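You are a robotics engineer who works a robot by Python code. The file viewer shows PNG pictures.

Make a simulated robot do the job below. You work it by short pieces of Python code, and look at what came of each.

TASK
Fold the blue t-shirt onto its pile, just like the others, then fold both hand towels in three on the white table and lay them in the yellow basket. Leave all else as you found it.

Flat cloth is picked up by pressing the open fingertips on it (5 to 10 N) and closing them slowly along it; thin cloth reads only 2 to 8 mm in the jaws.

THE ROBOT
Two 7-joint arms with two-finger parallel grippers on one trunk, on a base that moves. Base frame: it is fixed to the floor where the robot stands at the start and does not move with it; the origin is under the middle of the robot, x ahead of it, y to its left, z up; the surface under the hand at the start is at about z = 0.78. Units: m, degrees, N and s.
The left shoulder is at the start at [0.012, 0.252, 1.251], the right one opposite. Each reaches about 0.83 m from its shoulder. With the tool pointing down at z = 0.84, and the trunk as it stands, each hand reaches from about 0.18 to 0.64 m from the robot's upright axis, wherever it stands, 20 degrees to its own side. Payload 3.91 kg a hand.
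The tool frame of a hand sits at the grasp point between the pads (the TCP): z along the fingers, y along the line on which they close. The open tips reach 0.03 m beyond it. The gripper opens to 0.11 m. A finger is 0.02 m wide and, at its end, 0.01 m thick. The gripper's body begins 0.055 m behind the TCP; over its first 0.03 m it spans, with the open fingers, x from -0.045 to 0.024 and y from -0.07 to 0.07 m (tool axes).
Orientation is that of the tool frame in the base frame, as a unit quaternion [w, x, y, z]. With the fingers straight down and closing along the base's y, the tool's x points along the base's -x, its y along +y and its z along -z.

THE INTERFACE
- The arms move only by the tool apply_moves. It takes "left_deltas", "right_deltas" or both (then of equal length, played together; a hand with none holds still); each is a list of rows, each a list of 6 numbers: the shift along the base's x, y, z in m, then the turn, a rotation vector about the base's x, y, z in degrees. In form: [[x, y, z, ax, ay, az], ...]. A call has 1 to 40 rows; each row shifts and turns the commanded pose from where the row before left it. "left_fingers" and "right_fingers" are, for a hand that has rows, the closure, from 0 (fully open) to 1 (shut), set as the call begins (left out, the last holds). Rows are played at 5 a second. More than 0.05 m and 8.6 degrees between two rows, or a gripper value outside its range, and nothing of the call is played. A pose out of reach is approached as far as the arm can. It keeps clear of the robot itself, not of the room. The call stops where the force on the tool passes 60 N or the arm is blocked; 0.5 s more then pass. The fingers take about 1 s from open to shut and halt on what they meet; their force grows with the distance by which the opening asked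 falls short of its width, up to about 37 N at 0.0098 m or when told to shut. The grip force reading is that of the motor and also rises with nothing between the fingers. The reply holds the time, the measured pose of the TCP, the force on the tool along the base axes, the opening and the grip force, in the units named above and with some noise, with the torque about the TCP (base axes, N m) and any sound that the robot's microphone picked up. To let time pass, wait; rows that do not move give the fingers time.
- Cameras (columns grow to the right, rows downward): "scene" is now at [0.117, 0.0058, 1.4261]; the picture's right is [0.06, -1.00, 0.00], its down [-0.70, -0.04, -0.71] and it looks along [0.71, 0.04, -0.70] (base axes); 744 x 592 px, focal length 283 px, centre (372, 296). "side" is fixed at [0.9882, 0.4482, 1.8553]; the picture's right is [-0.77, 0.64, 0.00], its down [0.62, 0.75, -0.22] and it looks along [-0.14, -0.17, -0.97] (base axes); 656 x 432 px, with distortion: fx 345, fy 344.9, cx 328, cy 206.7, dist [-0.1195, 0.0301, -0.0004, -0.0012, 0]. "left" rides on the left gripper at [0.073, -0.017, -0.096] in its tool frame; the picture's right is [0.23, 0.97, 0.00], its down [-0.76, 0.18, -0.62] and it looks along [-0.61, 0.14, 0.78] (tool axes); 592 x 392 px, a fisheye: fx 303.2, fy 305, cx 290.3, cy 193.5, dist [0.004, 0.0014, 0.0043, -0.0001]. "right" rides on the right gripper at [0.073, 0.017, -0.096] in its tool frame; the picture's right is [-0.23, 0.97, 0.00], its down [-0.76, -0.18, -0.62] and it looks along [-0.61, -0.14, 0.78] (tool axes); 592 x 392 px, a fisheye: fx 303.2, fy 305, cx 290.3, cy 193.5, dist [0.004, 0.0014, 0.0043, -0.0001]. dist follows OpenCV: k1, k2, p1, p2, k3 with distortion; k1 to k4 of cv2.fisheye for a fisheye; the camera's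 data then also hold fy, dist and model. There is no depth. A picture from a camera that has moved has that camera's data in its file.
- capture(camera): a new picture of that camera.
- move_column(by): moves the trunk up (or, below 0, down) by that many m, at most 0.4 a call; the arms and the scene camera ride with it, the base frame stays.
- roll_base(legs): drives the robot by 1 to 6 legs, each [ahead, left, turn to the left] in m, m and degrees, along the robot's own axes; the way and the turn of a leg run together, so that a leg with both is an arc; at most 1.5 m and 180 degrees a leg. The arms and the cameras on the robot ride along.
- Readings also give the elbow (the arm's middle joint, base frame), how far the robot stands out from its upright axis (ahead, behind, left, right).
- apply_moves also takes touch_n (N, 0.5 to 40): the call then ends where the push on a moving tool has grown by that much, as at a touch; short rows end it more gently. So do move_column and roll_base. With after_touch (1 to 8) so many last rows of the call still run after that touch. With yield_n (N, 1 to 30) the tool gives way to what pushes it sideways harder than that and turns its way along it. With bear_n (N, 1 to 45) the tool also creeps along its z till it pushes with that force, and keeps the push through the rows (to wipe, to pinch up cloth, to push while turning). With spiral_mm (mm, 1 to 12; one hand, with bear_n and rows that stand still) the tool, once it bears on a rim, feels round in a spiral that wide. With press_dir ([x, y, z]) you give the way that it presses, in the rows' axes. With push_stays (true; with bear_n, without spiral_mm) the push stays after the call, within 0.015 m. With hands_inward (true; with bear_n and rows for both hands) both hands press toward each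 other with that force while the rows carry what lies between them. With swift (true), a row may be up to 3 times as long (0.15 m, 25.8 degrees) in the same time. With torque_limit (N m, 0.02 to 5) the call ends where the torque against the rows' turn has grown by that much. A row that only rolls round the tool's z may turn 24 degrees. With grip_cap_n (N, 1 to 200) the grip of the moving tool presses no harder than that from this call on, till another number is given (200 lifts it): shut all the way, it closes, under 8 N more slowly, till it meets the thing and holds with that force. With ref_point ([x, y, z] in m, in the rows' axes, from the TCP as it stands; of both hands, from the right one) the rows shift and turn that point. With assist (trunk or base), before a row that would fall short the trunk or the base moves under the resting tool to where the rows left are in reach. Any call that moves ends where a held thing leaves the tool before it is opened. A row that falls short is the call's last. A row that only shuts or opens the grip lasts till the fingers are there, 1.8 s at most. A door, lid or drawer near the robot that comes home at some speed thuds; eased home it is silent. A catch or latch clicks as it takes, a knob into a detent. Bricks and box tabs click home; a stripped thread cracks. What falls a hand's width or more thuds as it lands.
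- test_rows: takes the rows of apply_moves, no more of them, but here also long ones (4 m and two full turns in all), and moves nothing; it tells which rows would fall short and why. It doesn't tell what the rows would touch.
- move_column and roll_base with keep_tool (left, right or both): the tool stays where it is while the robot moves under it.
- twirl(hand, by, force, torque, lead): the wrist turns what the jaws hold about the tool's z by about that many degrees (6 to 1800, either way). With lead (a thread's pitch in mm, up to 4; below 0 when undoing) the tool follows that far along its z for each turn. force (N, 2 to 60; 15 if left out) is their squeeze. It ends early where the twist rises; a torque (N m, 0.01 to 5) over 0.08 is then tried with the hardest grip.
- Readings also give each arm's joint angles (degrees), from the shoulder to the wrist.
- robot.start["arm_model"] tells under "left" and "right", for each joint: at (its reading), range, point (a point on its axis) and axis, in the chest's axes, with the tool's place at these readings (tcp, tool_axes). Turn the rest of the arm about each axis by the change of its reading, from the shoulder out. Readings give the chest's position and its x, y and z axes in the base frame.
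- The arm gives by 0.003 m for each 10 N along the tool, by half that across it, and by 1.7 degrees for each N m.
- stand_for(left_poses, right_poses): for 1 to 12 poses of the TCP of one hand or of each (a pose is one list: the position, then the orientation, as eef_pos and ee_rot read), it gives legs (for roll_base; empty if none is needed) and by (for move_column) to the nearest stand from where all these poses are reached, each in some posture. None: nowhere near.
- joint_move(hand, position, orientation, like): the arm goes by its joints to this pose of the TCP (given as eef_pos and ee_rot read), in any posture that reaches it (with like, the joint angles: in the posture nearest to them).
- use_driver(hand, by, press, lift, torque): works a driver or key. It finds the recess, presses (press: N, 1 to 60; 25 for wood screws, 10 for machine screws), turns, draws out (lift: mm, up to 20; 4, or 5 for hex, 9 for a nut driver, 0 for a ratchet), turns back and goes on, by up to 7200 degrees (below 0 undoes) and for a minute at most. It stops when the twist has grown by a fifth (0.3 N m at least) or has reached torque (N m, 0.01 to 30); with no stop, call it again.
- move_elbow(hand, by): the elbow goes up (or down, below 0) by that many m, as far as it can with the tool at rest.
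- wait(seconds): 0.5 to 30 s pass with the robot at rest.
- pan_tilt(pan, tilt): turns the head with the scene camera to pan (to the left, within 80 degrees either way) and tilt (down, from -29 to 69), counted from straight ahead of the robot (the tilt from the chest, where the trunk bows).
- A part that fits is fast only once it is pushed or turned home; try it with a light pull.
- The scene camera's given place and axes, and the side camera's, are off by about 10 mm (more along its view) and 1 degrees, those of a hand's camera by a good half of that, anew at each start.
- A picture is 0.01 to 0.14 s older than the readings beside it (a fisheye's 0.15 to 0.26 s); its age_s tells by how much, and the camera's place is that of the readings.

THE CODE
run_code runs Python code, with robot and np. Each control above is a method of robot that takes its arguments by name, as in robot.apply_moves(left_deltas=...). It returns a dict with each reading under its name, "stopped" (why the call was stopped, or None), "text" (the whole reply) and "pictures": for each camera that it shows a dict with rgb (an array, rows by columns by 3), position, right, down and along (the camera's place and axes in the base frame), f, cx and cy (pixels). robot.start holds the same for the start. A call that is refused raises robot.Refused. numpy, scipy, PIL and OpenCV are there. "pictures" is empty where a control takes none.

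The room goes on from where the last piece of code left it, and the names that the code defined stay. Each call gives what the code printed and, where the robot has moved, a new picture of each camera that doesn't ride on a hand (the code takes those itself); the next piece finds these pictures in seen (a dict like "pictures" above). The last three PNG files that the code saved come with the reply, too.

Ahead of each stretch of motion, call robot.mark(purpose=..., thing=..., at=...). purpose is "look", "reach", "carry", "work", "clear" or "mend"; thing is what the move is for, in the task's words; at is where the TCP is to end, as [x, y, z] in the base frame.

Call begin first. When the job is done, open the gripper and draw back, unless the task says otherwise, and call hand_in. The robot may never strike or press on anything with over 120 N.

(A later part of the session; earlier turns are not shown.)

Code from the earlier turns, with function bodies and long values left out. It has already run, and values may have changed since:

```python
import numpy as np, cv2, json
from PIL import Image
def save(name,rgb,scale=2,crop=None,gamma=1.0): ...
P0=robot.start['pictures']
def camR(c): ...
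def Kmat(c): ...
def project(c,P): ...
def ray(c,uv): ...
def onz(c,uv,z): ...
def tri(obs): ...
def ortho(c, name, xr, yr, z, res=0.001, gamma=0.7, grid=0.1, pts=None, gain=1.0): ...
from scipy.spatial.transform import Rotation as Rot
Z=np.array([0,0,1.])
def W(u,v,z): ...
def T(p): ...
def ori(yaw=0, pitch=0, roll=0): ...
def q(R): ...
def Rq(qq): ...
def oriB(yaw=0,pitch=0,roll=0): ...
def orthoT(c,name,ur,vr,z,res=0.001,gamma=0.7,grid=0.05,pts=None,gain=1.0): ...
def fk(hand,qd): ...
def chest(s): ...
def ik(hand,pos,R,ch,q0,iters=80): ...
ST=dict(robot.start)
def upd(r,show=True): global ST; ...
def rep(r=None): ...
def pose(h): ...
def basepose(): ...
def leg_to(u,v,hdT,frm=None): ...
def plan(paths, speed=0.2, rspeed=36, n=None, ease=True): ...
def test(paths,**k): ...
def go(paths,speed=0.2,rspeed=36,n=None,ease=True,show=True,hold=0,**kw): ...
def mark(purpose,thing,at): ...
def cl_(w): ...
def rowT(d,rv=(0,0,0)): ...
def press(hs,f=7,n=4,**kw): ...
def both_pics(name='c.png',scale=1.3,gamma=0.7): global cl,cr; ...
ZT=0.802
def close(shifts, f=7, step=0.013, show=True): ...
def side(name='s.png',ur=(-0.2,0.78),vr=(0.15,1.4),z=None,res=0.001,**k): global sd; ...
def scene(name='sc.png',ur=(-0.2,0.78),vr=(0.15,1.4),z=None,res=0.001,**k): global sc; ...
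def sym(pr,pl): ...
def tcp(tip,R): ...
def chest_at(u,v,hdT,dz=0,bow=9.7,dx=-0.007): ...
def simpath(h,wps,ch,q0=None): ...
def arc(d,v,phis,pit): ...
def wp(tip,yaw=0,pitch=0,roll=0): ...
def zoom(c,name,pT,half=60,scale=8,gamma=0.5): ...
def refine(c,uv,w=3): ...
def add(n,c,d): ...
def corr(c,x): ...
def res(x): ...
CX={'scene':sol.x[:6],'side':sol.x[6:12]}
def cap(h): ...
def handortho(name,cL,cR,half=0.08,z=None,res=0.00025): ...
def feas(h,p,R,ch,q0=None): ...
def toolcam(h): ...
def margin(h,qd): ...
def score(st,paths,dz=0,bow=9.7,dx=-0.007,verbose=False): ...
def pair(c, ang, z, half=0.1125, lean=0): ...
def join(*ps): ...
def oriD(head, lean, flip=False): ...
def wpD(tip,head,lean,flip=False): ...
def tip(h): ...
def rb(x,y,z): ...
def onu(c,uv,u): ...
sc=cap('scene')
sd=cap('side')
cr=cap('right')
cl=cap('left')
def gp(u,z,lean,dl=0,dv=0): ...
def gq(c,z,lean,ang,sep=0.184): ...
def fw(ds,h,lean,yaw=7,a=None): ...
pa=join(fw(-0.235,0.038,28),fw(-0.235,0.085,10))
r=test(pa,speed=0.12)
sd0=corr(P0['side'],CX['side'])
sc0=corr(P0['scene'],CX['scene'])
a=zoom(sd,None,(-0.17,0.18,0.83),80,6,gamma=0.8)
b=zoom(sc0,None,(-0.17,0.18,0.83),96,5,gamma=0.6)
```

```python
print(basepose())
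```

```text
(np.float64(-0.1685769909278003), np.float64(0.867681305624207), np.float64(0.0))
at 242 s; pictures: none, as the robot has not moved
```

```python
side('s.png',ur=(-0.45,0.78),vr=(-0.1,1.35),res=0.0014)
scene('sc.png',ur=(-0.45,0.78),vr=(-0.1,1.35),res=0.0014)
save('raw.png',np.vstack([np.pad(sd['rgb'],((0,0),(0,744-656),(0,0))),sc['rgb']]),1.3,gamma=0.7)
print(ST)
```

```text
.6, 44.6]\nstops so far: 2", 'time': 242.4, 'left_eef_pos': [0.71, 0.7371, 0.9165], 'left_ee_rot': [-0.069, 0.78, -0.619, 0.055], 'left_ft_force': [-0.3, -0.8, 0.3], 'left_moment': [0.08, -0.04, 0.02], 'left_width': 0.0201, 'left_grasp_force': 0.1, 'left_joint angles': [98.4, 28.5, -123.3, 137.5, -126.1, 74.3, 34.4], 'left_elbow': [0.7409, 1.0049, 1.227], 'right_eef_pos': [0.7634, 0.5078, 0.9163], 'right_ee_rot': [-0.07, 0.781, -0.618, 0.052], 'right_ft_force': [-0.3, 0.2, 0.4], 'right_moment': [-0.03, -0.03, -0.01], 'right_width': 0.0201, 'right_grasp_force': 0.0, 'right_joint angles': [82.7, 34.1, -104.7, 132.3, 52.9, -82.9, 6.0], 'right_elbow': [0.799, 0.2029, 1.158], 'trunk travel left (down, up)': [-0.504, 0.01], 'robot x, y, heading': [0.4687, 0.5844, 6.2], 'stands out': [0.39, 0.28, 0.46, 0.48], 'chest position': [0.4605, 0.5838, 1.2542], 'chest axes': [[0.9802, 0.1043, -0.1685], [-0.1058, 0.9944, 0.0001], [0.1676, 0.0177, 0.9857]], 'head pan, tilt': [3.6, 44.6], 'pictures': {'scene': {'position': array([0.117 , 0.0058, 1.4261]), 'right': array([ 0.0624, -0.9981,  0.    ]), 'down': array([-0.7013, -0.0438, -0.7115]), 'along': array([ 0.7101,  0.0444, -0.7027]), 'f': 282.6, 'cx': 372.0, 'cy': 296.0, 'age_s': 0.039, 'rgb': array([[[122, 123, 125],
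        [119, 119, 121],
        [118, 120, 121],
        ...,
        [ 95,  97, 100],
        [ 93,  96,  98],
        [ 92,  95,  98]],

       [[120, 121, 123],
        [118, 120, 121],
        [118, 119, 120],
        ...,
        [ 93,  97,  99],
        [ 93,  96,  99],
        [ 92,  95,  97]],

       [[120, 122, 123],
        [119, 121, 122],
        [119, 120, 122],
        ...,
        [ 93,  96,  99],
        [ 92,  96,  98],
        [ 91,  94,  97]],

       ...,

       [[ 27,  30,  31],
        [ 29,  33,  33],
        [ 29,  33,  33],
        ...,
        [ 16,  17,  18],
        [ 16,  17,  18],
        [ 15,  16,  16]],

       [[ 28,  31,  32],
        [ 27,  31,  31],
        [ 27,  31,  31],
        ...,
        [ 16,  17,  18],
        [ 16,  17,  18],
        [ 16,  17,  18]],

       [[ 25,  29,  30],
        [ 26,  30,  30],
        [ 26,  30,  31],
        ...,
        [ 16,  17,  19],
        [ 16,  17,  18],
        [ 16,  18,  18]]], shape=(592, 744, 3), dtype=uint8)}, 'right': {'position': array([ 0.4965, -0.0953,  1.0053]), 'right': array([ 0.2272,  0.9738, -0.0035]), 'down': array([ 0.7611, -0.1753,  0.6246]), 'along': array([ 0.6076, -0.1446, -0.781 ]), 'f': 303.2, 'cx': 290.3, 'cy': 193.5, 'fy': 305.0, 'dist': array([ 0.004 ,  0.0014,  0.0043, -0.0001]), 'model': 'fisheye', 'age_s': 0.204, 'rgb': array([[[ 1,  1,  1],
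        [ 1,  0,  0],
        [ 2,  0,  0],
        ...,
        [ 1,  0,  0],
        [ 1,  0,  1],
        [ 2,  0,  2]],

       [[ 1,  1,  1],
        [ 2,  0,  0],
        [ 3,  0,  0],
        ...,
        [ 2,  1,  2],
        [ 1,  0,  1],
        [ 1,  0,  1]],

       [[ 1,  1,  0],
        [ 1,  0,  0],
        [11,  3,  0],
        ...,
        [ 0,  0,  0],
        [ 1,  1,  1],
        [ 1,  2,  2]],

       ...,

       [[ 0,  1,  0],
        [ 2,  1,  2],
        [ 1,  1,  1],
        ...,
        [ 0,  0,  0],
        [ 0,  0,  0],
        [ 0,  0,  0]],

       [[ 1,  1,  1],
        [ 1,  1,  1],
        [ 1,  1,  1],
        ...,
        [ 0,  0,  0],
        [ 0,  1,  0],
        [ 0,  0,  0]],

       [[ 1,  2,  1],
        [ 0,  0,  0],
        [ 0,  0,  0],
        ...,
        [ 0,  0,  0],
        [ 0,  0,  0],
        [ 1,  1,  1]]], shape=(392, 592, 3), dtype=uint8)}, 'left': {'position': array([0.3525, 0.0747, 1.152 ]), 'right': array([-0.2316,  0.9728,  0.0012]), 'down': array([0.7577, 0.1796, 0.6274]), 'along': array([ 0.6102,  0.1462, -0.7786]), 'f': 303.2, 'cx': 290.3, 'cy': 193.5, 'fy': 305.0, 'dist': array([ 0.004 ,  0.0014,  0.0043, -0.0001]), 'model': 'fisheye', 'age_s': 0.211, 'rgb': array([[[0, 0, 0],
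        [0, 0, 0],
        [0, 0, 0],
        ...,
        [3, 3, 4],
        [0, 0, 0],
        [0, 0, 0]],

       [[0, 1, 0],
        [1, 0, 0],
        [0, 0, 0],
        ...,
        [2, 1, 1],
        [0, 0, 0],
        [0, 0, 0]],

       [[1, 1, 0],
        [0, 0, 0],
        [0, 0, 0],
        ...,
        [0, 0, 0],
        [0, 0, 0],
        [0, 0, 0]],

       ...,

       [[1, 2, 2],
        [0, 0, 0],
        [0, 0, 0],
        ...,
        [2, 1, 1],
        [2, 3, 3],
        [2, 3, 2]],

       [[0, 0, 0],
        [0, 0, 0],
        [0, 0, 0],
        ...,
        [3, 2, 3],
        [2, 2, 2],
        [2, 2, 1]],

       [[0, 0, 0],
        [0, 0, 0],
        [3, 4, 4],
        ...,
        [0, 0, 1],
        [0, 0, 0],
        [0, 1, 0]]], shape=(392, 592, 3), dtype=uint8)}, 'side': {'position': array([0.9882, 0.4482, 1.8553]), 'right': array([-0.7703,  0.6377,  0.    ]), 'down': array([ 0.6216,  0.7509, -0.2231]), 'along': array([-0.1423, -0.1719, -0.9748]), 'f': 345.0, 'cx': 328.0, 'cy': 206.7, 'fy': 344.9, 'dist': array([-0.1195,  0.0301, -0.0004, -0.0012,  0.    ]), 'model': 'radial', 'age_s': 0.048, 'rgb': array([[[ 99, 101, 102],
        [ 98,  99, 100],
        [ 99,  99, 101],
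        ...,
        [123, 116,  95],
        [122, 115,  96],
        [123, 114,  96]],

       [[102, 102, 103],
        [100,  99, 101],
        [ 99,  99, 100],
        ...,
        [124, 116,  96],
        [124, 115,  97],
        [122, 114,  96]],

       [[100, 100, 101],
        [100,  99, 101],
        [100, 100, 100],
        ...,
        [120, 111,  92],
        [122, 112,  93],
        [122, 114,  94]],

       ...,

       [[134, 137, 137],
        [134, 136, 138],
        [134, 136, 138],
        ...,
        [204, 196, 176],
        [206, 198, 178],
        [207, 198, 178]],

       [[134, 137, 137],
        [134, 136, 137],
        [135, 137, 138],
        ...,
        [201, 192, 171],
        [204, 197, 175],
        [204, 195, 175]],

       [[136, 137, 138],
        [136, 137, 139],
        [136, 138, 138],
        ...,
        [199, 190, 169],
        [200, 191, 170],
        [201, 192, 170]]], shape=(432, 656, 3), dtype=uint8)}}, 'arm_model': {'left': {'at': [104.58, 28.02, -96.83, 104.19, -87.25, 84.52, -103.94], 'range': [[-66.0, 170.0], [-23.0, 147.0], [-147.0, 147.0], [2.0, 144.0], [-164.0, 164.0], [-115.0, 115.0], [-172.0, 172.0]], 'point': [[0.02, 0.182, 0.0], [0.02, 0.252, 0.0], [0.1053, 0.2989, 0.0222], [0.3188, 0.382, 0.074], [0.3724, 0.2944, 0.0754], [0.4262, 0.0928, 0.0645], [0.4358, 0.0929, 0.0103]], 'axis': [[0.0, -1.0, 0.0], [-0.2518, 0.0, 0.9678], [-0.8544, -0.4698, -0.2223], [0.196, 0.1049, -0.975], [-0.2573, 0.9649, 0.0521], [0.9546, 0.2454, 0.1691], [-0.1743, -0.0007, 0.9847]], 'slides': [False, False, False, False, False, False, False], 'tcp': [0.4593, 0.093, -0.1226], 'tool_axes': [[-0.9847, -0.0045, -0.1743], [-0.0046, 1.0, -0.0001], [0.1743, 0.0007, -0.9847]]}, 'right': {'at': [61.51, 0.5, -32.43, 55.98, 25.45, -101.69, 26.6], 'range':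 [[-66.0, 170.0], [-23.0, 147.0], [-147.0, 147.0], [2.0, 144.0], [-164.0, 164.0], [-115.0, 115.0], [-172.0, 172.0]], 'point': [[0.02, -0.182, 0.0], [0.02, -0.252, 0.0], [0.1078, -0.2529, -0.0476], [0.3247, -0.2388, -0.1365], [0.4212, -0.2048, -0.1268], [0.5943, -0.113, -0.0545], [0.6037, -0.1133, -0.1087]], 'axis': [[0.0, -1.0, 0.0], [-0.477, 0.0, -0.8789], [0.8789, -0.0087, -0.4769], [0.2493, -0.844, 0.4749], [0.8288, 0.4396, 0.3462], [0.4404, -0.8942, 0.0811], [0.1701, -0.0056, -0.9854]], 'slides': [False, False, False, False, False, False, False], 'tcp': [0.6267, -0.1141, -0.2417], 'tool_axes': [[-0.9854, 0.0001, -0.1701], [0.001, 1.0, -0.0055], [0.1701, -0.0056, -0.9854]]}}, "right joints allow a turn about the tool's z of": [200.0, -210.0], "left joints allow a turn about the tool's z of": [230.0, -180.0], 'left_mean force': [-0.19, -0.97, 0.3], 'right_mean force': [-0.15, 0.21, 0.35], 'stops so far': 2, 'stopped in leg 1': "the robot was blocked (the scanner: something stands in the base's way); the commanded pose is now the measured one"}
at 242 s; pictures: s.png, sc.png, raw.png
```

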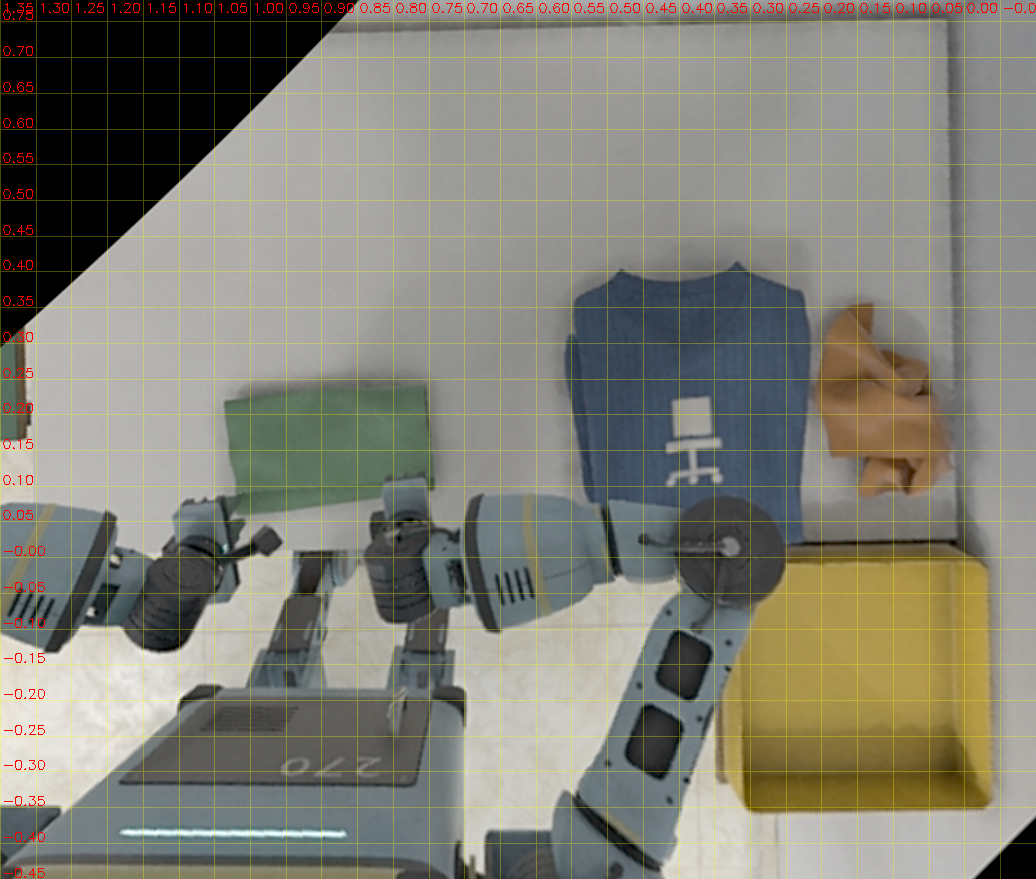

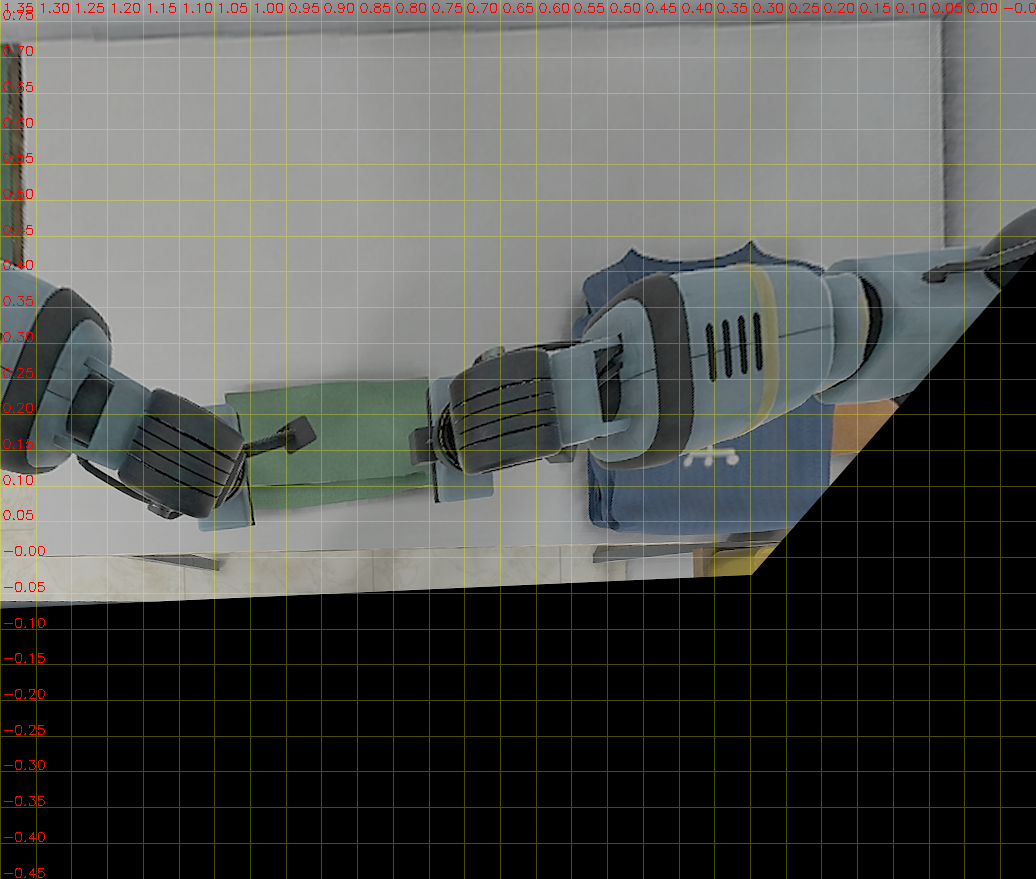

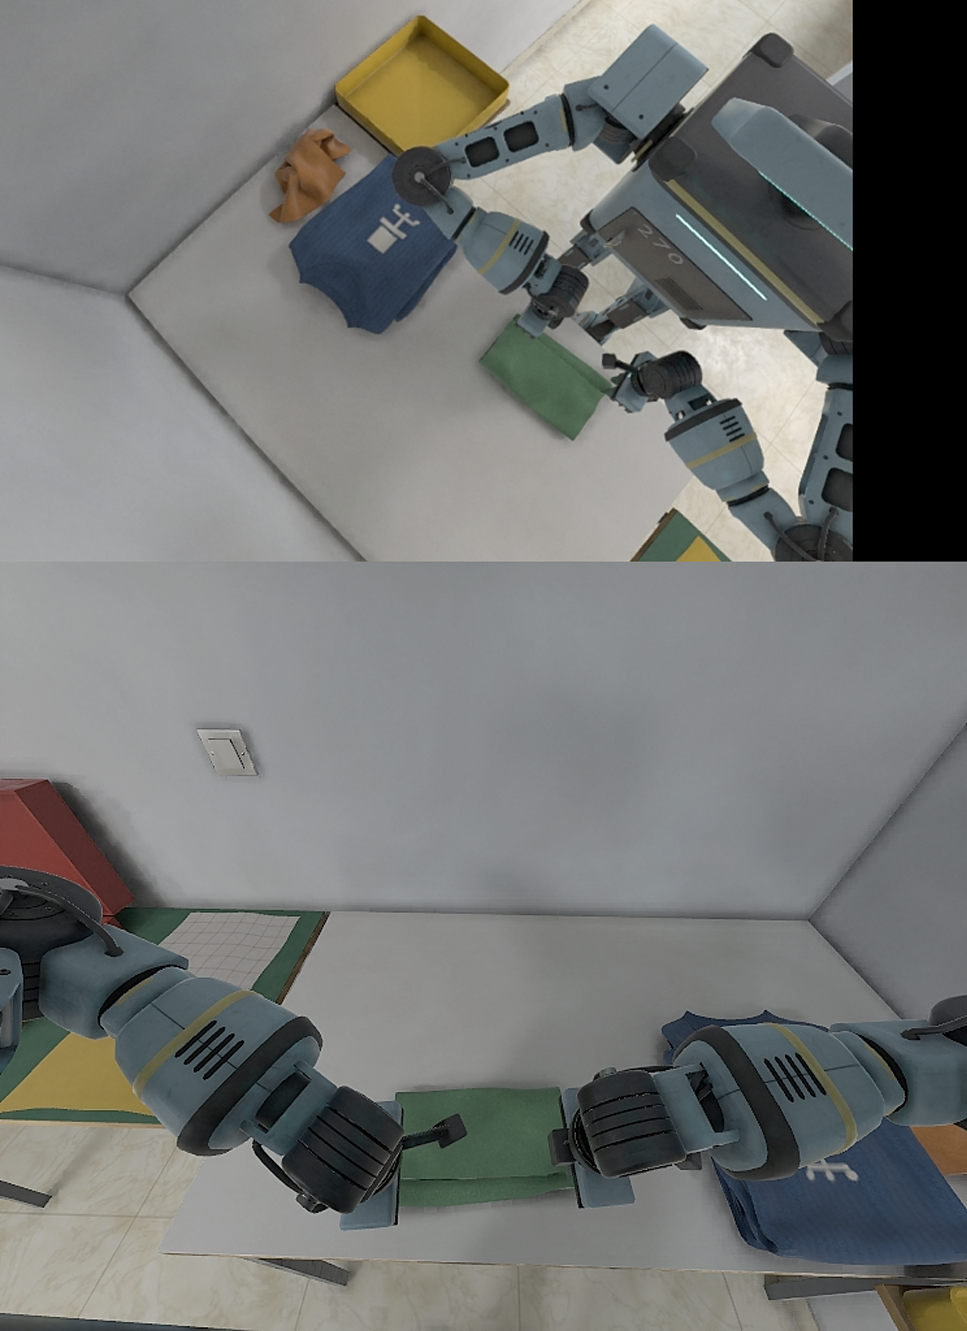

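```python
both_pics('c.png',1.3)
handortho('h.png',(0.10,0.96),(0.12,0.79),half=0.09,z=ZT+0.008,res=0.0003)
print(tip('left'),tip('right'))
```

```text
[0.093  0.9941 0.887 ] [0.1213 0.7605 0.8868]
at 242 s; pictures: c.png, h.png
```

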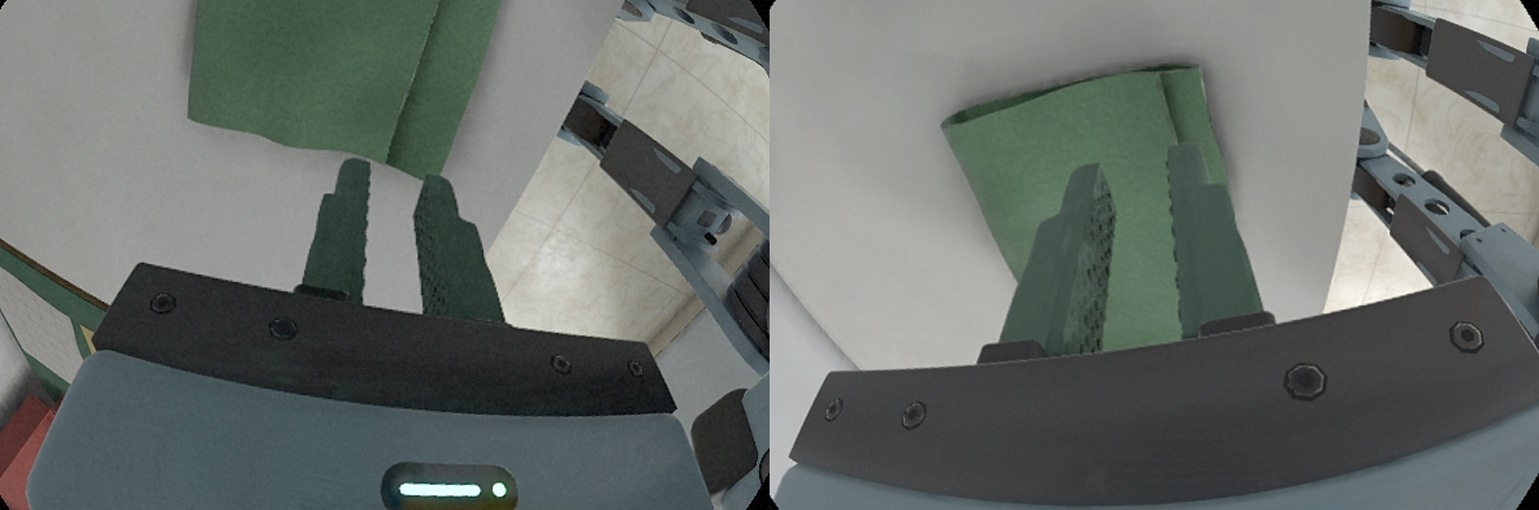

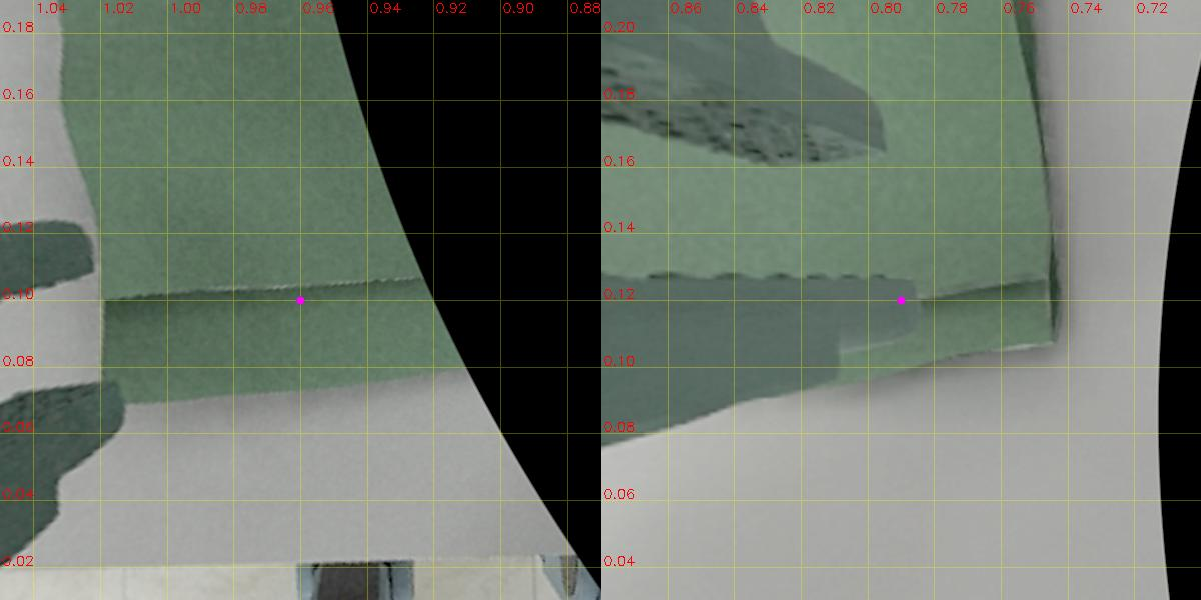

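```python
ZB=0.785
def bp(v,z,lean,half=0.094,uc=-0.153):
    R=Rot.from_rotvec(Z*np.radians(-90))*ori(90,lean)
    return {h:(tcp((uc+s*half,v,z),R),R) for h,s in(('left',1),('right',-1))}
pb=join(bp(0.16,1.02,20),bp(0.125,0.905,25),bp(0.17,0.85,28),bp(0.207,0.797,28),bp(0.25,0.82,12),bp(0.26,0.95,5))
QL=ST['left_joint angles'];QR=ST['right_joint angles']
for u in(-0.21,-0.24):
  for v in(0.58,0.62,0.66):
    for hd in(-70,-80,-90):
        print((u,v,hd),score((u,v,hd),pb))
```

```text
(-0.21, 0.58, -70) (np.float64(7.3), np.float64(0.16))
(-0.21, 0.58, -80) (np.float64(8.7), np.float64(0.2))
(-0.21, 0.58, -90) (np.float64(4.6), np.float64(0.25))
(-0.21, 0.62, -70) (np.float64(13.2), np.float64(0.21))
(-0.21, 0.62, -80) (np.float64(13.0), np.float64(0.24))
(-0.21, 0.62, -90) (np.float64(8.8), np.float64(0.29))
(-0.21, 0.66, -70) (np.float64(19.8), np.float64(0.25))
(-0.21, 0.66, -80) (np.float64(17.4), np.float64(0.28))
(-0.21, 0.66, -90) (np.float64(13.0), np.float64(0.32))
(-0.24, 0.58, -70) (np.float64(11.6), np.float64(0.15))
(-0.24, 0.58, -80) (np.float64(7.5), np.float64(0.2))
(-0.24, 0.58, -90) (np.float64(2.9), np.float64(0.24))
(-0.24, 0.62, -70) (np.float64(16.6), np.float64(0.2))
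(-0.24, 0.62, -80) (np.float64(12.1), np.float64(0.24))
(-0.24, 0.62, -90) (np.float64(7.5), np.float64(0.28))
(-0.24, 0.66, -70) (np.float64(21.6), np.float64(0.24))
(-0.24, 0.66, -80) (np.float64(16.8), np.float64(0.28))
(-0.24, 0.66, -90) (np.float64(12.1), np.float64(0.32))
at 242 s; pictures: none, as the robot has not moved
```

```python
Rg=Rot.from_rotvec(Z*np.radians(8))*ori(90,5)
gL=np.array([0.096,0.975]); gR=np.array([0.121,0.79])
mark('reach','green hand towel',(*gL,0.84))
pa={'left':[(tcp((*gL,ZT+0.024),Rg),Rg)],'right':[(tcp((*gR,ZT+0.024),Rg),Rg)]}
test(pa,speed=0.1)
go(pa,speed=0.1,left_fingers=cl_(0.056),right_fingers=cl_(0.05))
both_pics('c.png',1.3)
handortho('h.png',gL,gR,half=0.07,z=ZT+0.01,res=0.00025)
print(tip('left'),tip('right'))
```

```text
test 5 rows: every row is in reach
  l T [0.0934 0.9745 0.8558] F [ 0.  -0.6  0.3] w 0.0562 g 0.0 q [91, 25, -125, 126, -126, 68, 30]
  r T [0.1186 0.7895 0.8561] F [-0.3  0.3  0.5] w 0.0502 g 0.1 q [77, 27, -107, 120, 53, -78, 2]
  >> left joints allow a turn about the tool's z of: [220.0, -200.0]
  >> right joints allow a turn about the tool's z of: [230.0, -200.0]
  >> stops so far: 2
[0.096  0.9749 0.8259] [0.1212 0.7899 0.8262]
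at 244 s; pictures: scene, side, c.png, h.png
```

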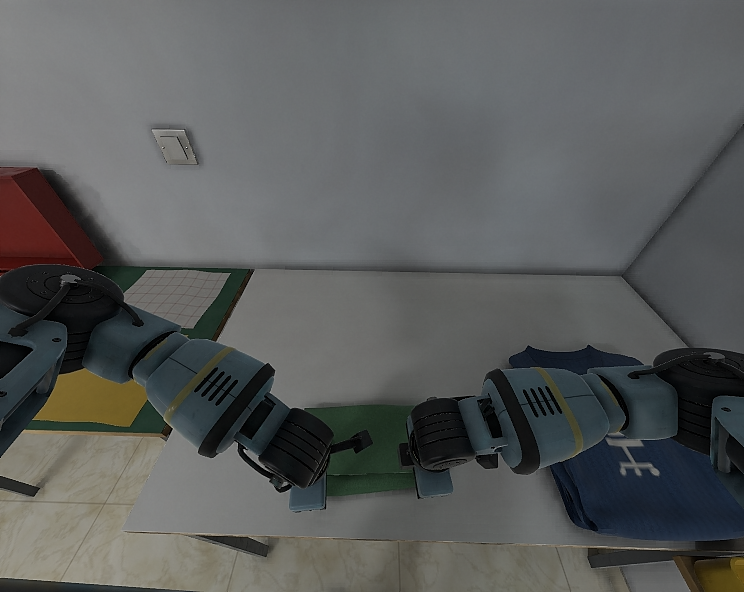

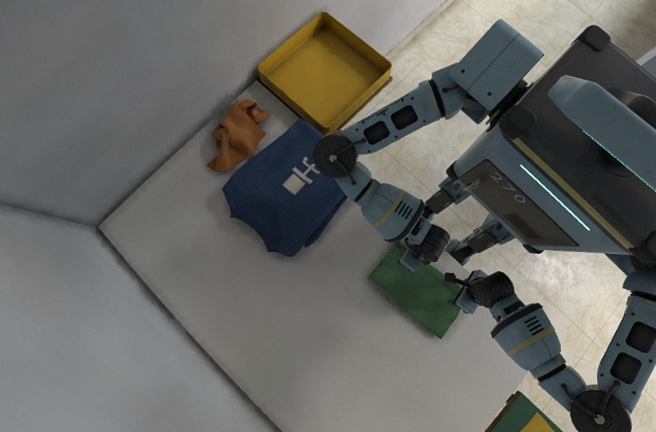

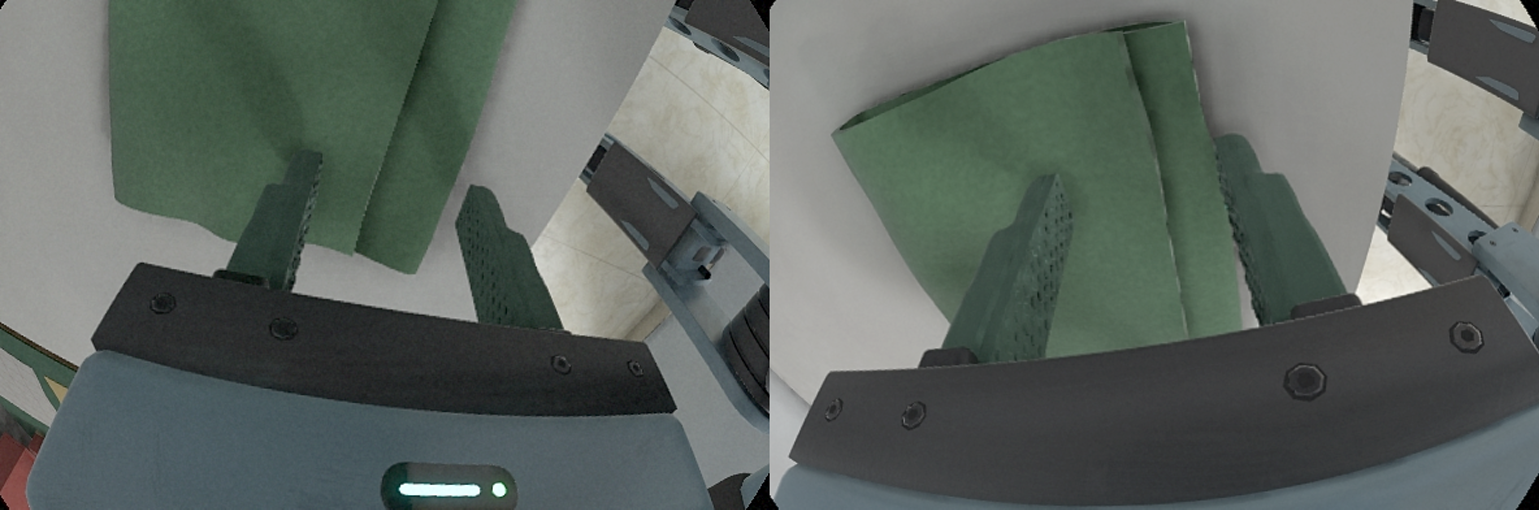

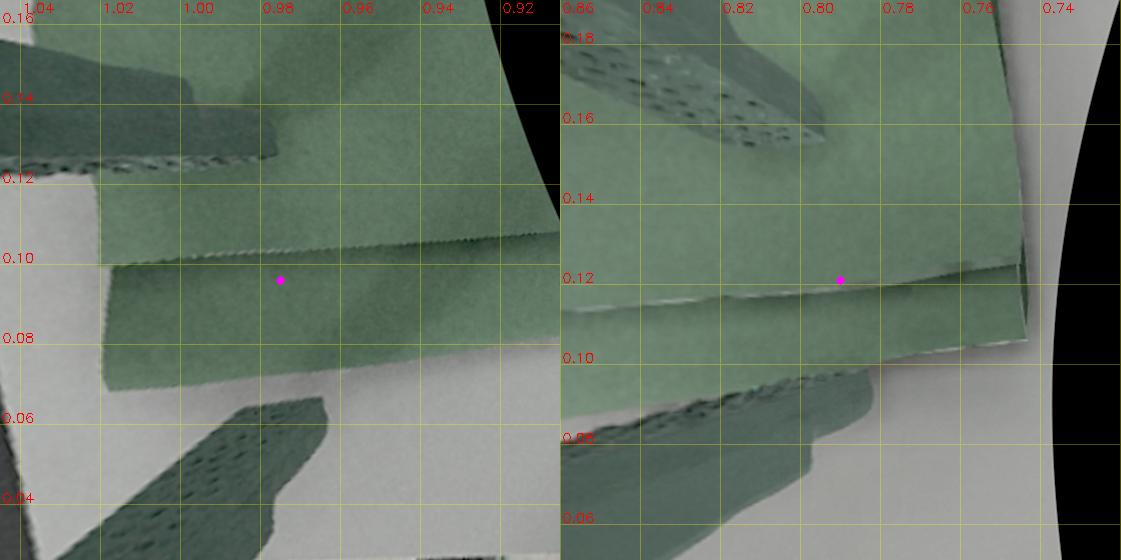

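```python
gR=gR+[-0.003,0]
go({'left':[(tcp((*gL,ZT+0.012),Rg),Rg)],'right':[(tcp((*gR,ZT+0.012),Rg),Rg)]},speed=0.06,n=2,show=False)
press(['left','right'])
d=np.array([np.cos(np.radians(8)),np.sin(np.radians(8)),0])
close({'left':d*0.016,'right':d*0.014})
both_pics('c.png',1.3)
print(tip('left'),tip('right'))
```

```text
l T [0.0937 0.9746 0.8386] F [0.1 0.1 4.3] w 0.0562 g 0.4 q [89, 24, -126, 124, -128, 67, 31]
  r T [0.1156 0.7896 0.8386] F [-0.5 -0.2  4.2] w 0.0502 g 0.0 q [75, 27, -108, 118, 50, -77, 2]
  >> left joints allow a turn about the tool's z of: [220.0, -200.0]
  >> right joints allow a turn about the tool's z of: [230.0, -200.0]
  >> stops so far: 2
1 246.7 [(0.0452, 4.4, 0.8387), (0.0403, 4.3, 0.8389)] None
2 247.8 [(0.0327, 6.6, 0.8386), (0.0304, 6.4, 0.8387)] None
3 248.7 [(0.0236, 6.9, 0.839), (0.022, 6.3, 0.8388)] None
4 250.3 [(0.0118, 3.8, 0.8403), (0.0156, 3.4, 0.8403)] stopped in row 1 (left hand): the held thing left the tool; the commanded pose is now the measured one
5 251.3 [(0.0076, 8.3, 0.8395), (0.0087, 6.2, 0.84)] None
  l T [0.106  0.976  0.8395] F [-2.5 -0.1  8.3] w 0.0076 g 21.9 q [89, 25, -125, 122, -126, 66, 28]
  r T [0.1269 0.7934 0.84  ] F [-1.7  0.   6.2] w 0.0087 g 25.0 q [75, 26, -107, 116, 52, -76, 0]
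  >> left joints allow a turn about the tool's z of: [220.0, -200.0]
  >> right joints allow a turn about the tool's z of: [230.0, -200.0]
  >> stops so far: 2
[0.1085 0.9762 0.8096] [0.1296 0.7939 0.8101]
at 251 s; pictures: scene, side, c.png
```

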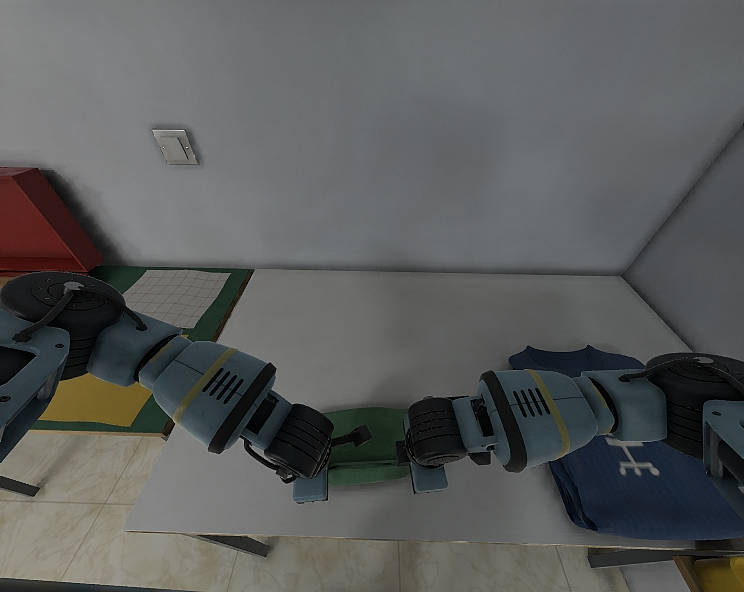

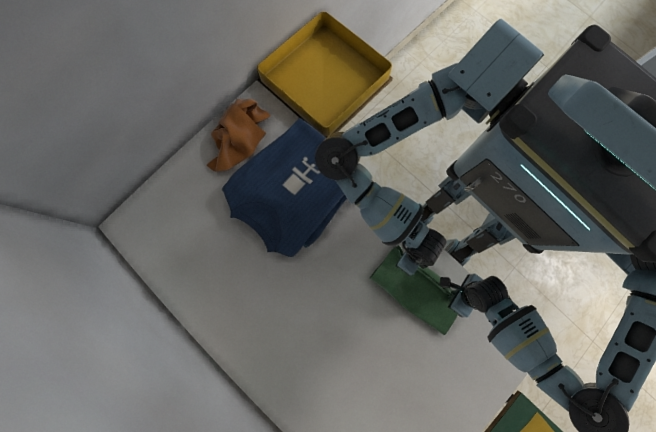

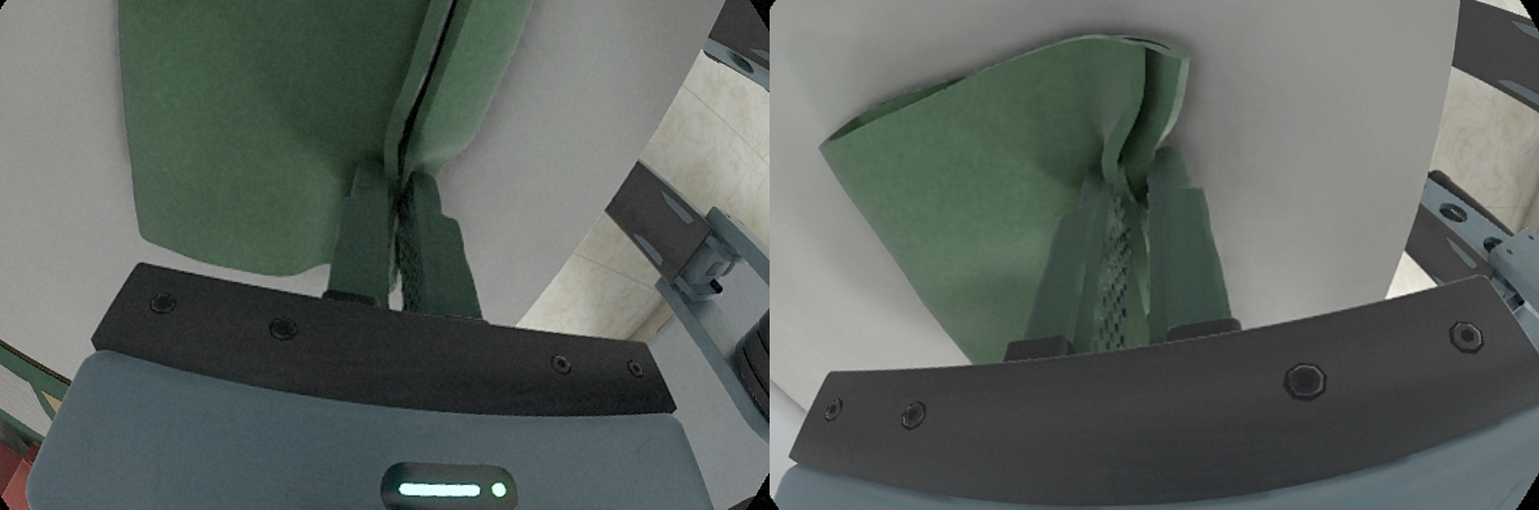

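```python
tl,tr=tip('left'),tip('right')
dd=(tl-tr)[:2]; HALF=np.linalg.norm(dd)/2; A0=np.degrees(np.arctan2(-dd[0],dd[1])); print(HALF,A0)
YOFF=8-A0
def pp(c,ang,z,lean,half=None):
    half=half or HALF
    a=np.radians(ang); n=np.array([-np.sin(a),np.cos(a)])
    R=Rot.from_rotvec(Z*np.radians(ang+YOFF))*ori(90,lean)
    return {h:(tcp((*(np.array(c)+s*half*n),z),R),R) for h,s in(('left',1),('right',-1))}
c0=(tl+tr)[:2]/2
mark('carry','green hand towel',(0.19,0.88,1.08))
pa=join(pp(c0+[0.02,0.002],A0,0.86,7),pp(c0+[0.06,0.005],A0-2,0.94,10),pp(c0+[0.07,0.0],-5,1.05,12))
r=test(pa,speed=0.14)
if 'every row' in r['text']:
    go(pa,speed=0.14)
    both_pics('c.png',1.3)
    sd=cap('side'); zoom(sd,'z.png',(0.19,0.88,1.0),half=70,scale=6)
```

```text
0.09176473320506255 6.6071407468082635
test 11 rows: every row is in reach
  l T [0.1929 0.9774 1.077 ] F [-0.4 -1.5  0. ] w 0.0068 g 20.4 q [118, 33, -108, 127, -94, 74, 0]
  r T [0.1763 0.7932 1.0767] F [-0.3  1.  -0.1] w 0.0072 g 18.9 q [98, 28, -86, 126, 79, -96, 11]
  >> left joints allow a turn about the tool's z of: [170.0, -170.0]
  >> right joints allow a turn about the tool's z of: [160.0, -180.0]
  >> stops so far: 2
at 256 s; pictures: scene, side, c.png, z.png
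```

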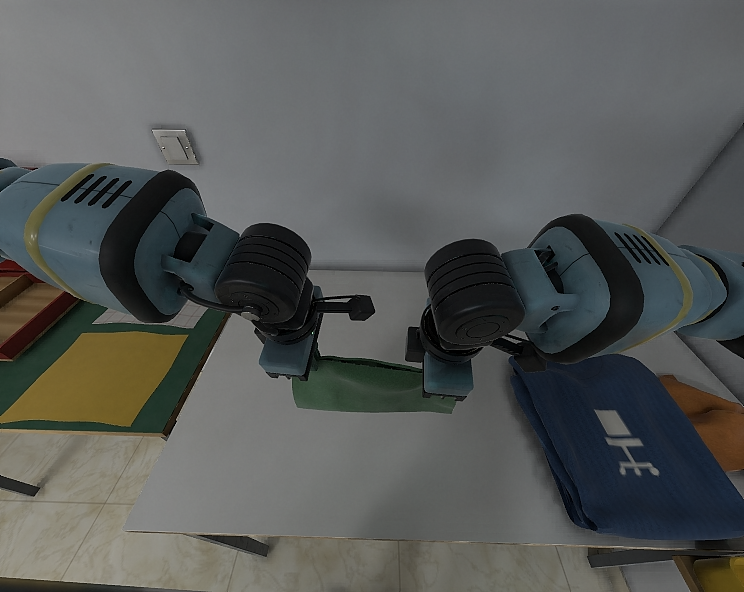

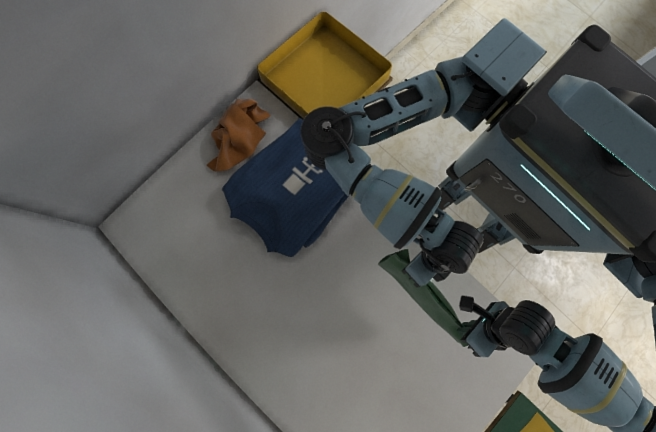

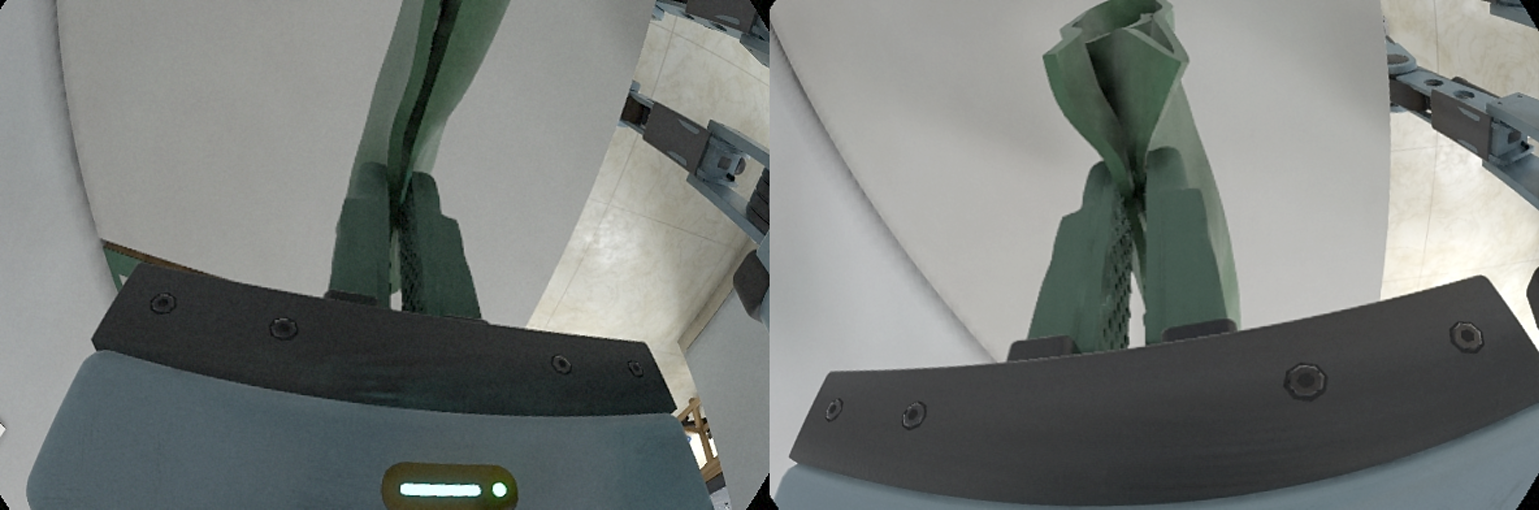

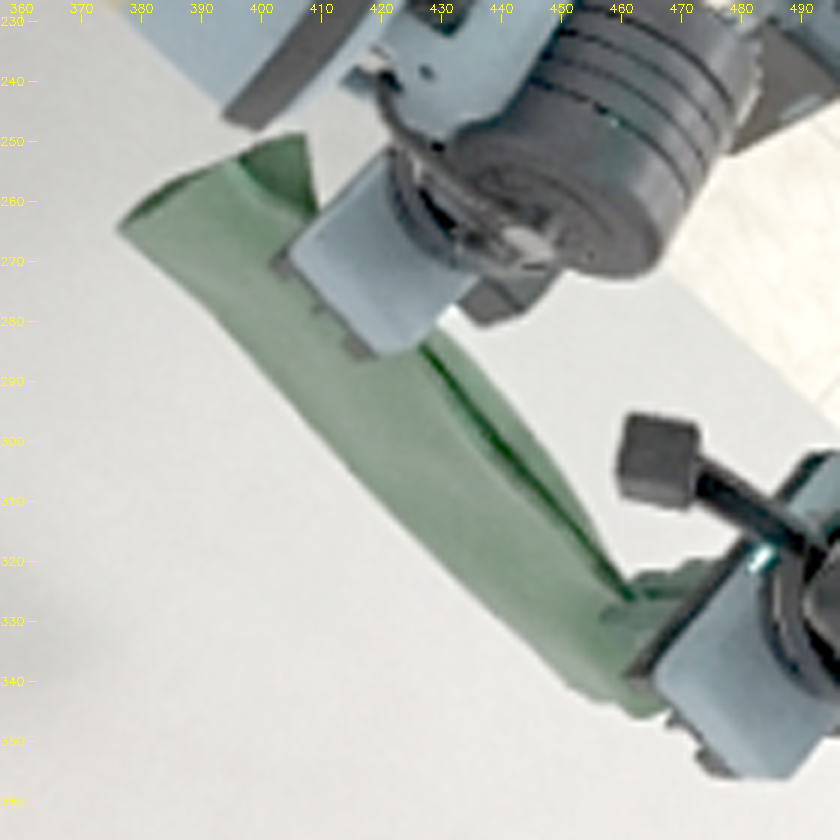

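```python
mark('carry','green hand towel to the yellow basket',(-0.153,0.2,0.83))
lg=leg_to(-0.225,0.67,-70); print(lg)
r=robot.roll_base(legs=[lg]); upd(r); print(r['stopped'],basepose())
both_pics('c.png',1.3)
side('s.png',ur=(-0.45,0.5),vr=(-0.1,0.7),z=0.858,res=0.001)
print(tip('left'),tip('right'))
```

```text
[0.07148156045829394, -0.2068318788903679, -70.0]
  l T [-0.0099  0.3603  1.0767] F [-1.5 -0.6  0. ] w 0.0068 g 20.1 q [118, 33, -108, 127, -94, 74, 0]
  r T [-0.1897  0.3176  1.0762] F [ 0.9  0.6 -0.1] w 0.0072 g 19.1 q [98, 28, -86, 126, 79, -96, 11]
  >> stops so far: 2
None (np.float64(-0.2276497063819757), np.float64(0.6702060811304238), np.float64(-71.60000000000001))
[-0.0084  0.3542  1.0474] [-0.1881  0.3117  1.0468]
at 261 s; pictures: scene, side, c.png, s.png
```

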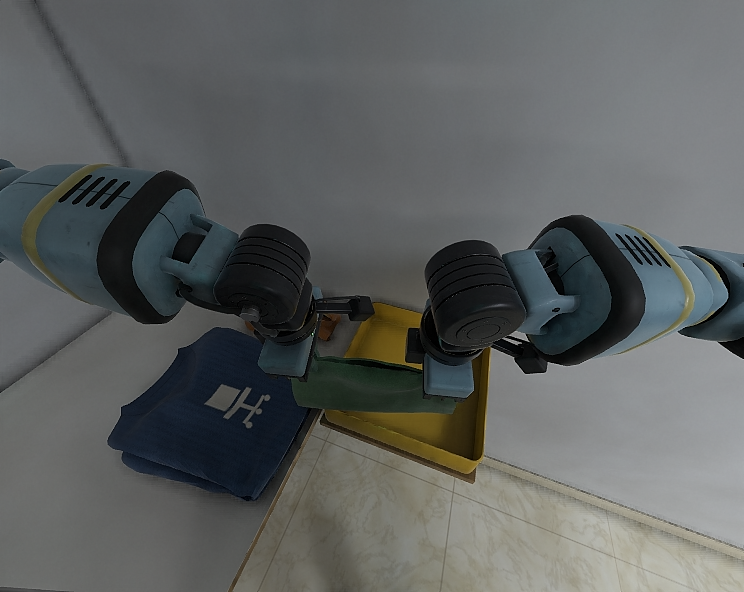

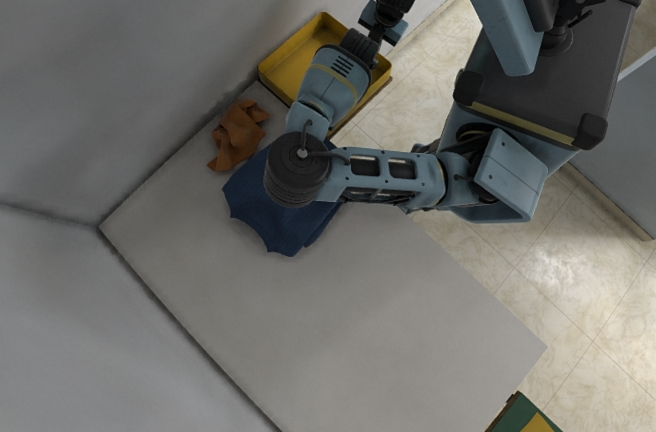

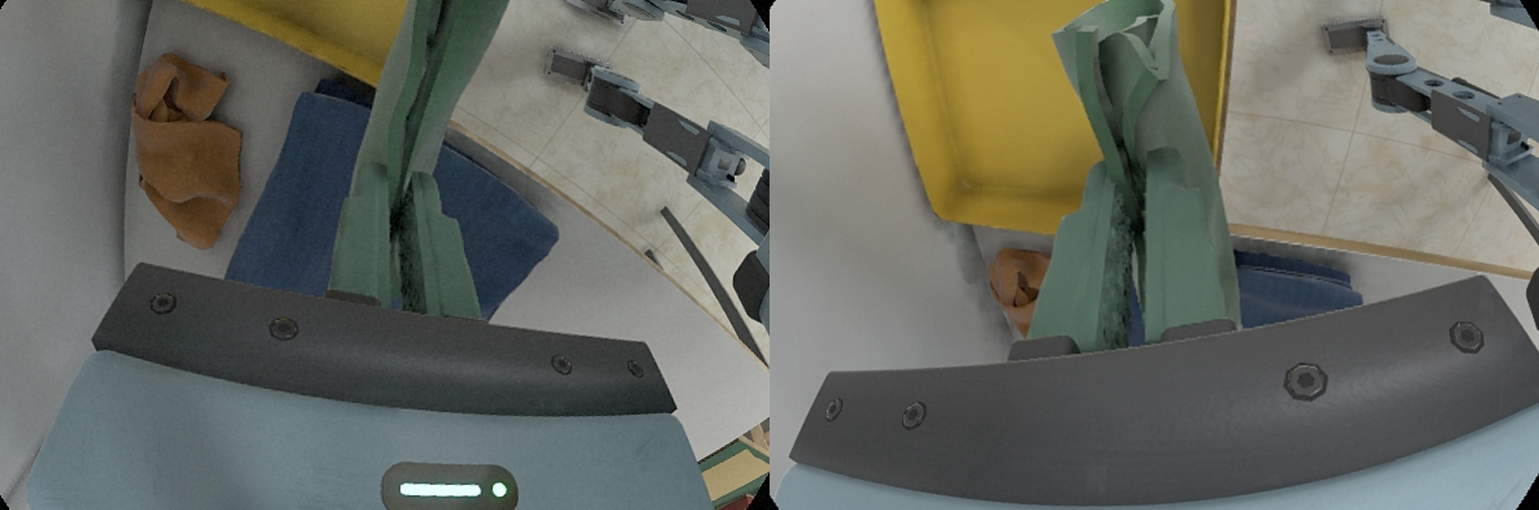

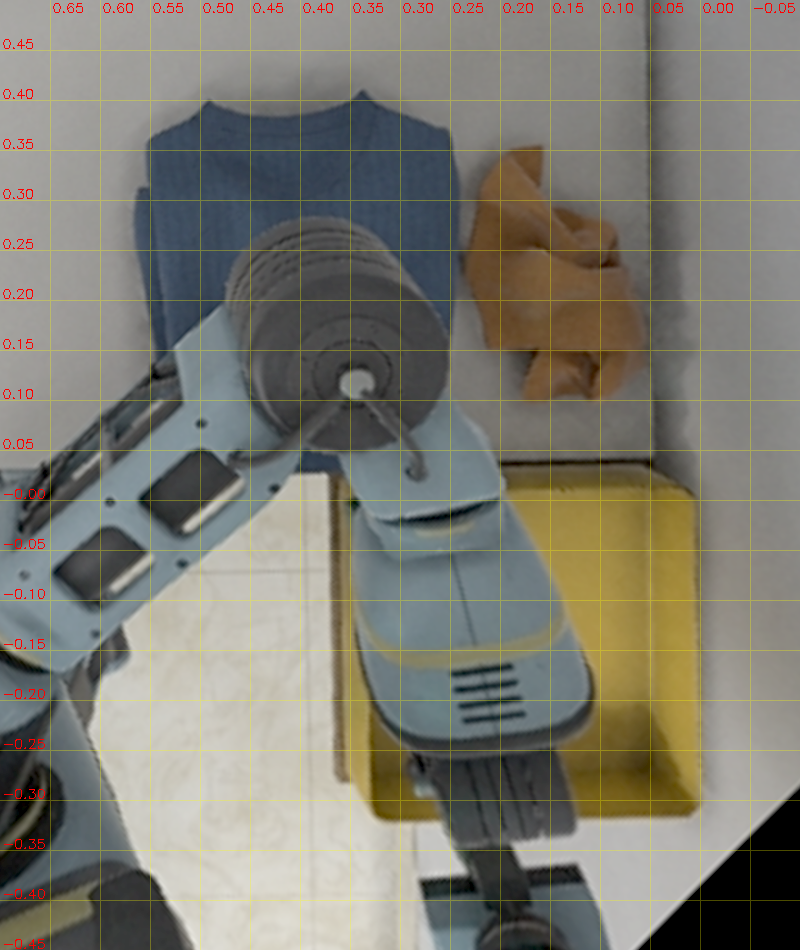

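```python
cl_b0,cr_b0=cl,cr
sc=cap('scene'); sc_b0=sc
ims=[]
for c in (sc,cr,cl):
    orthoT(c,'tmp.jpg',(-0.38,0.08),(-0.06,0.40),0.858,res=0.0009,gamma=0.6); ims.append(np.array(Image.open('tmp.jpg')))
Image.fromarray(np.hstack(ims)).save('o.png')
```

```text
at 261 s; pictures: o.png
```

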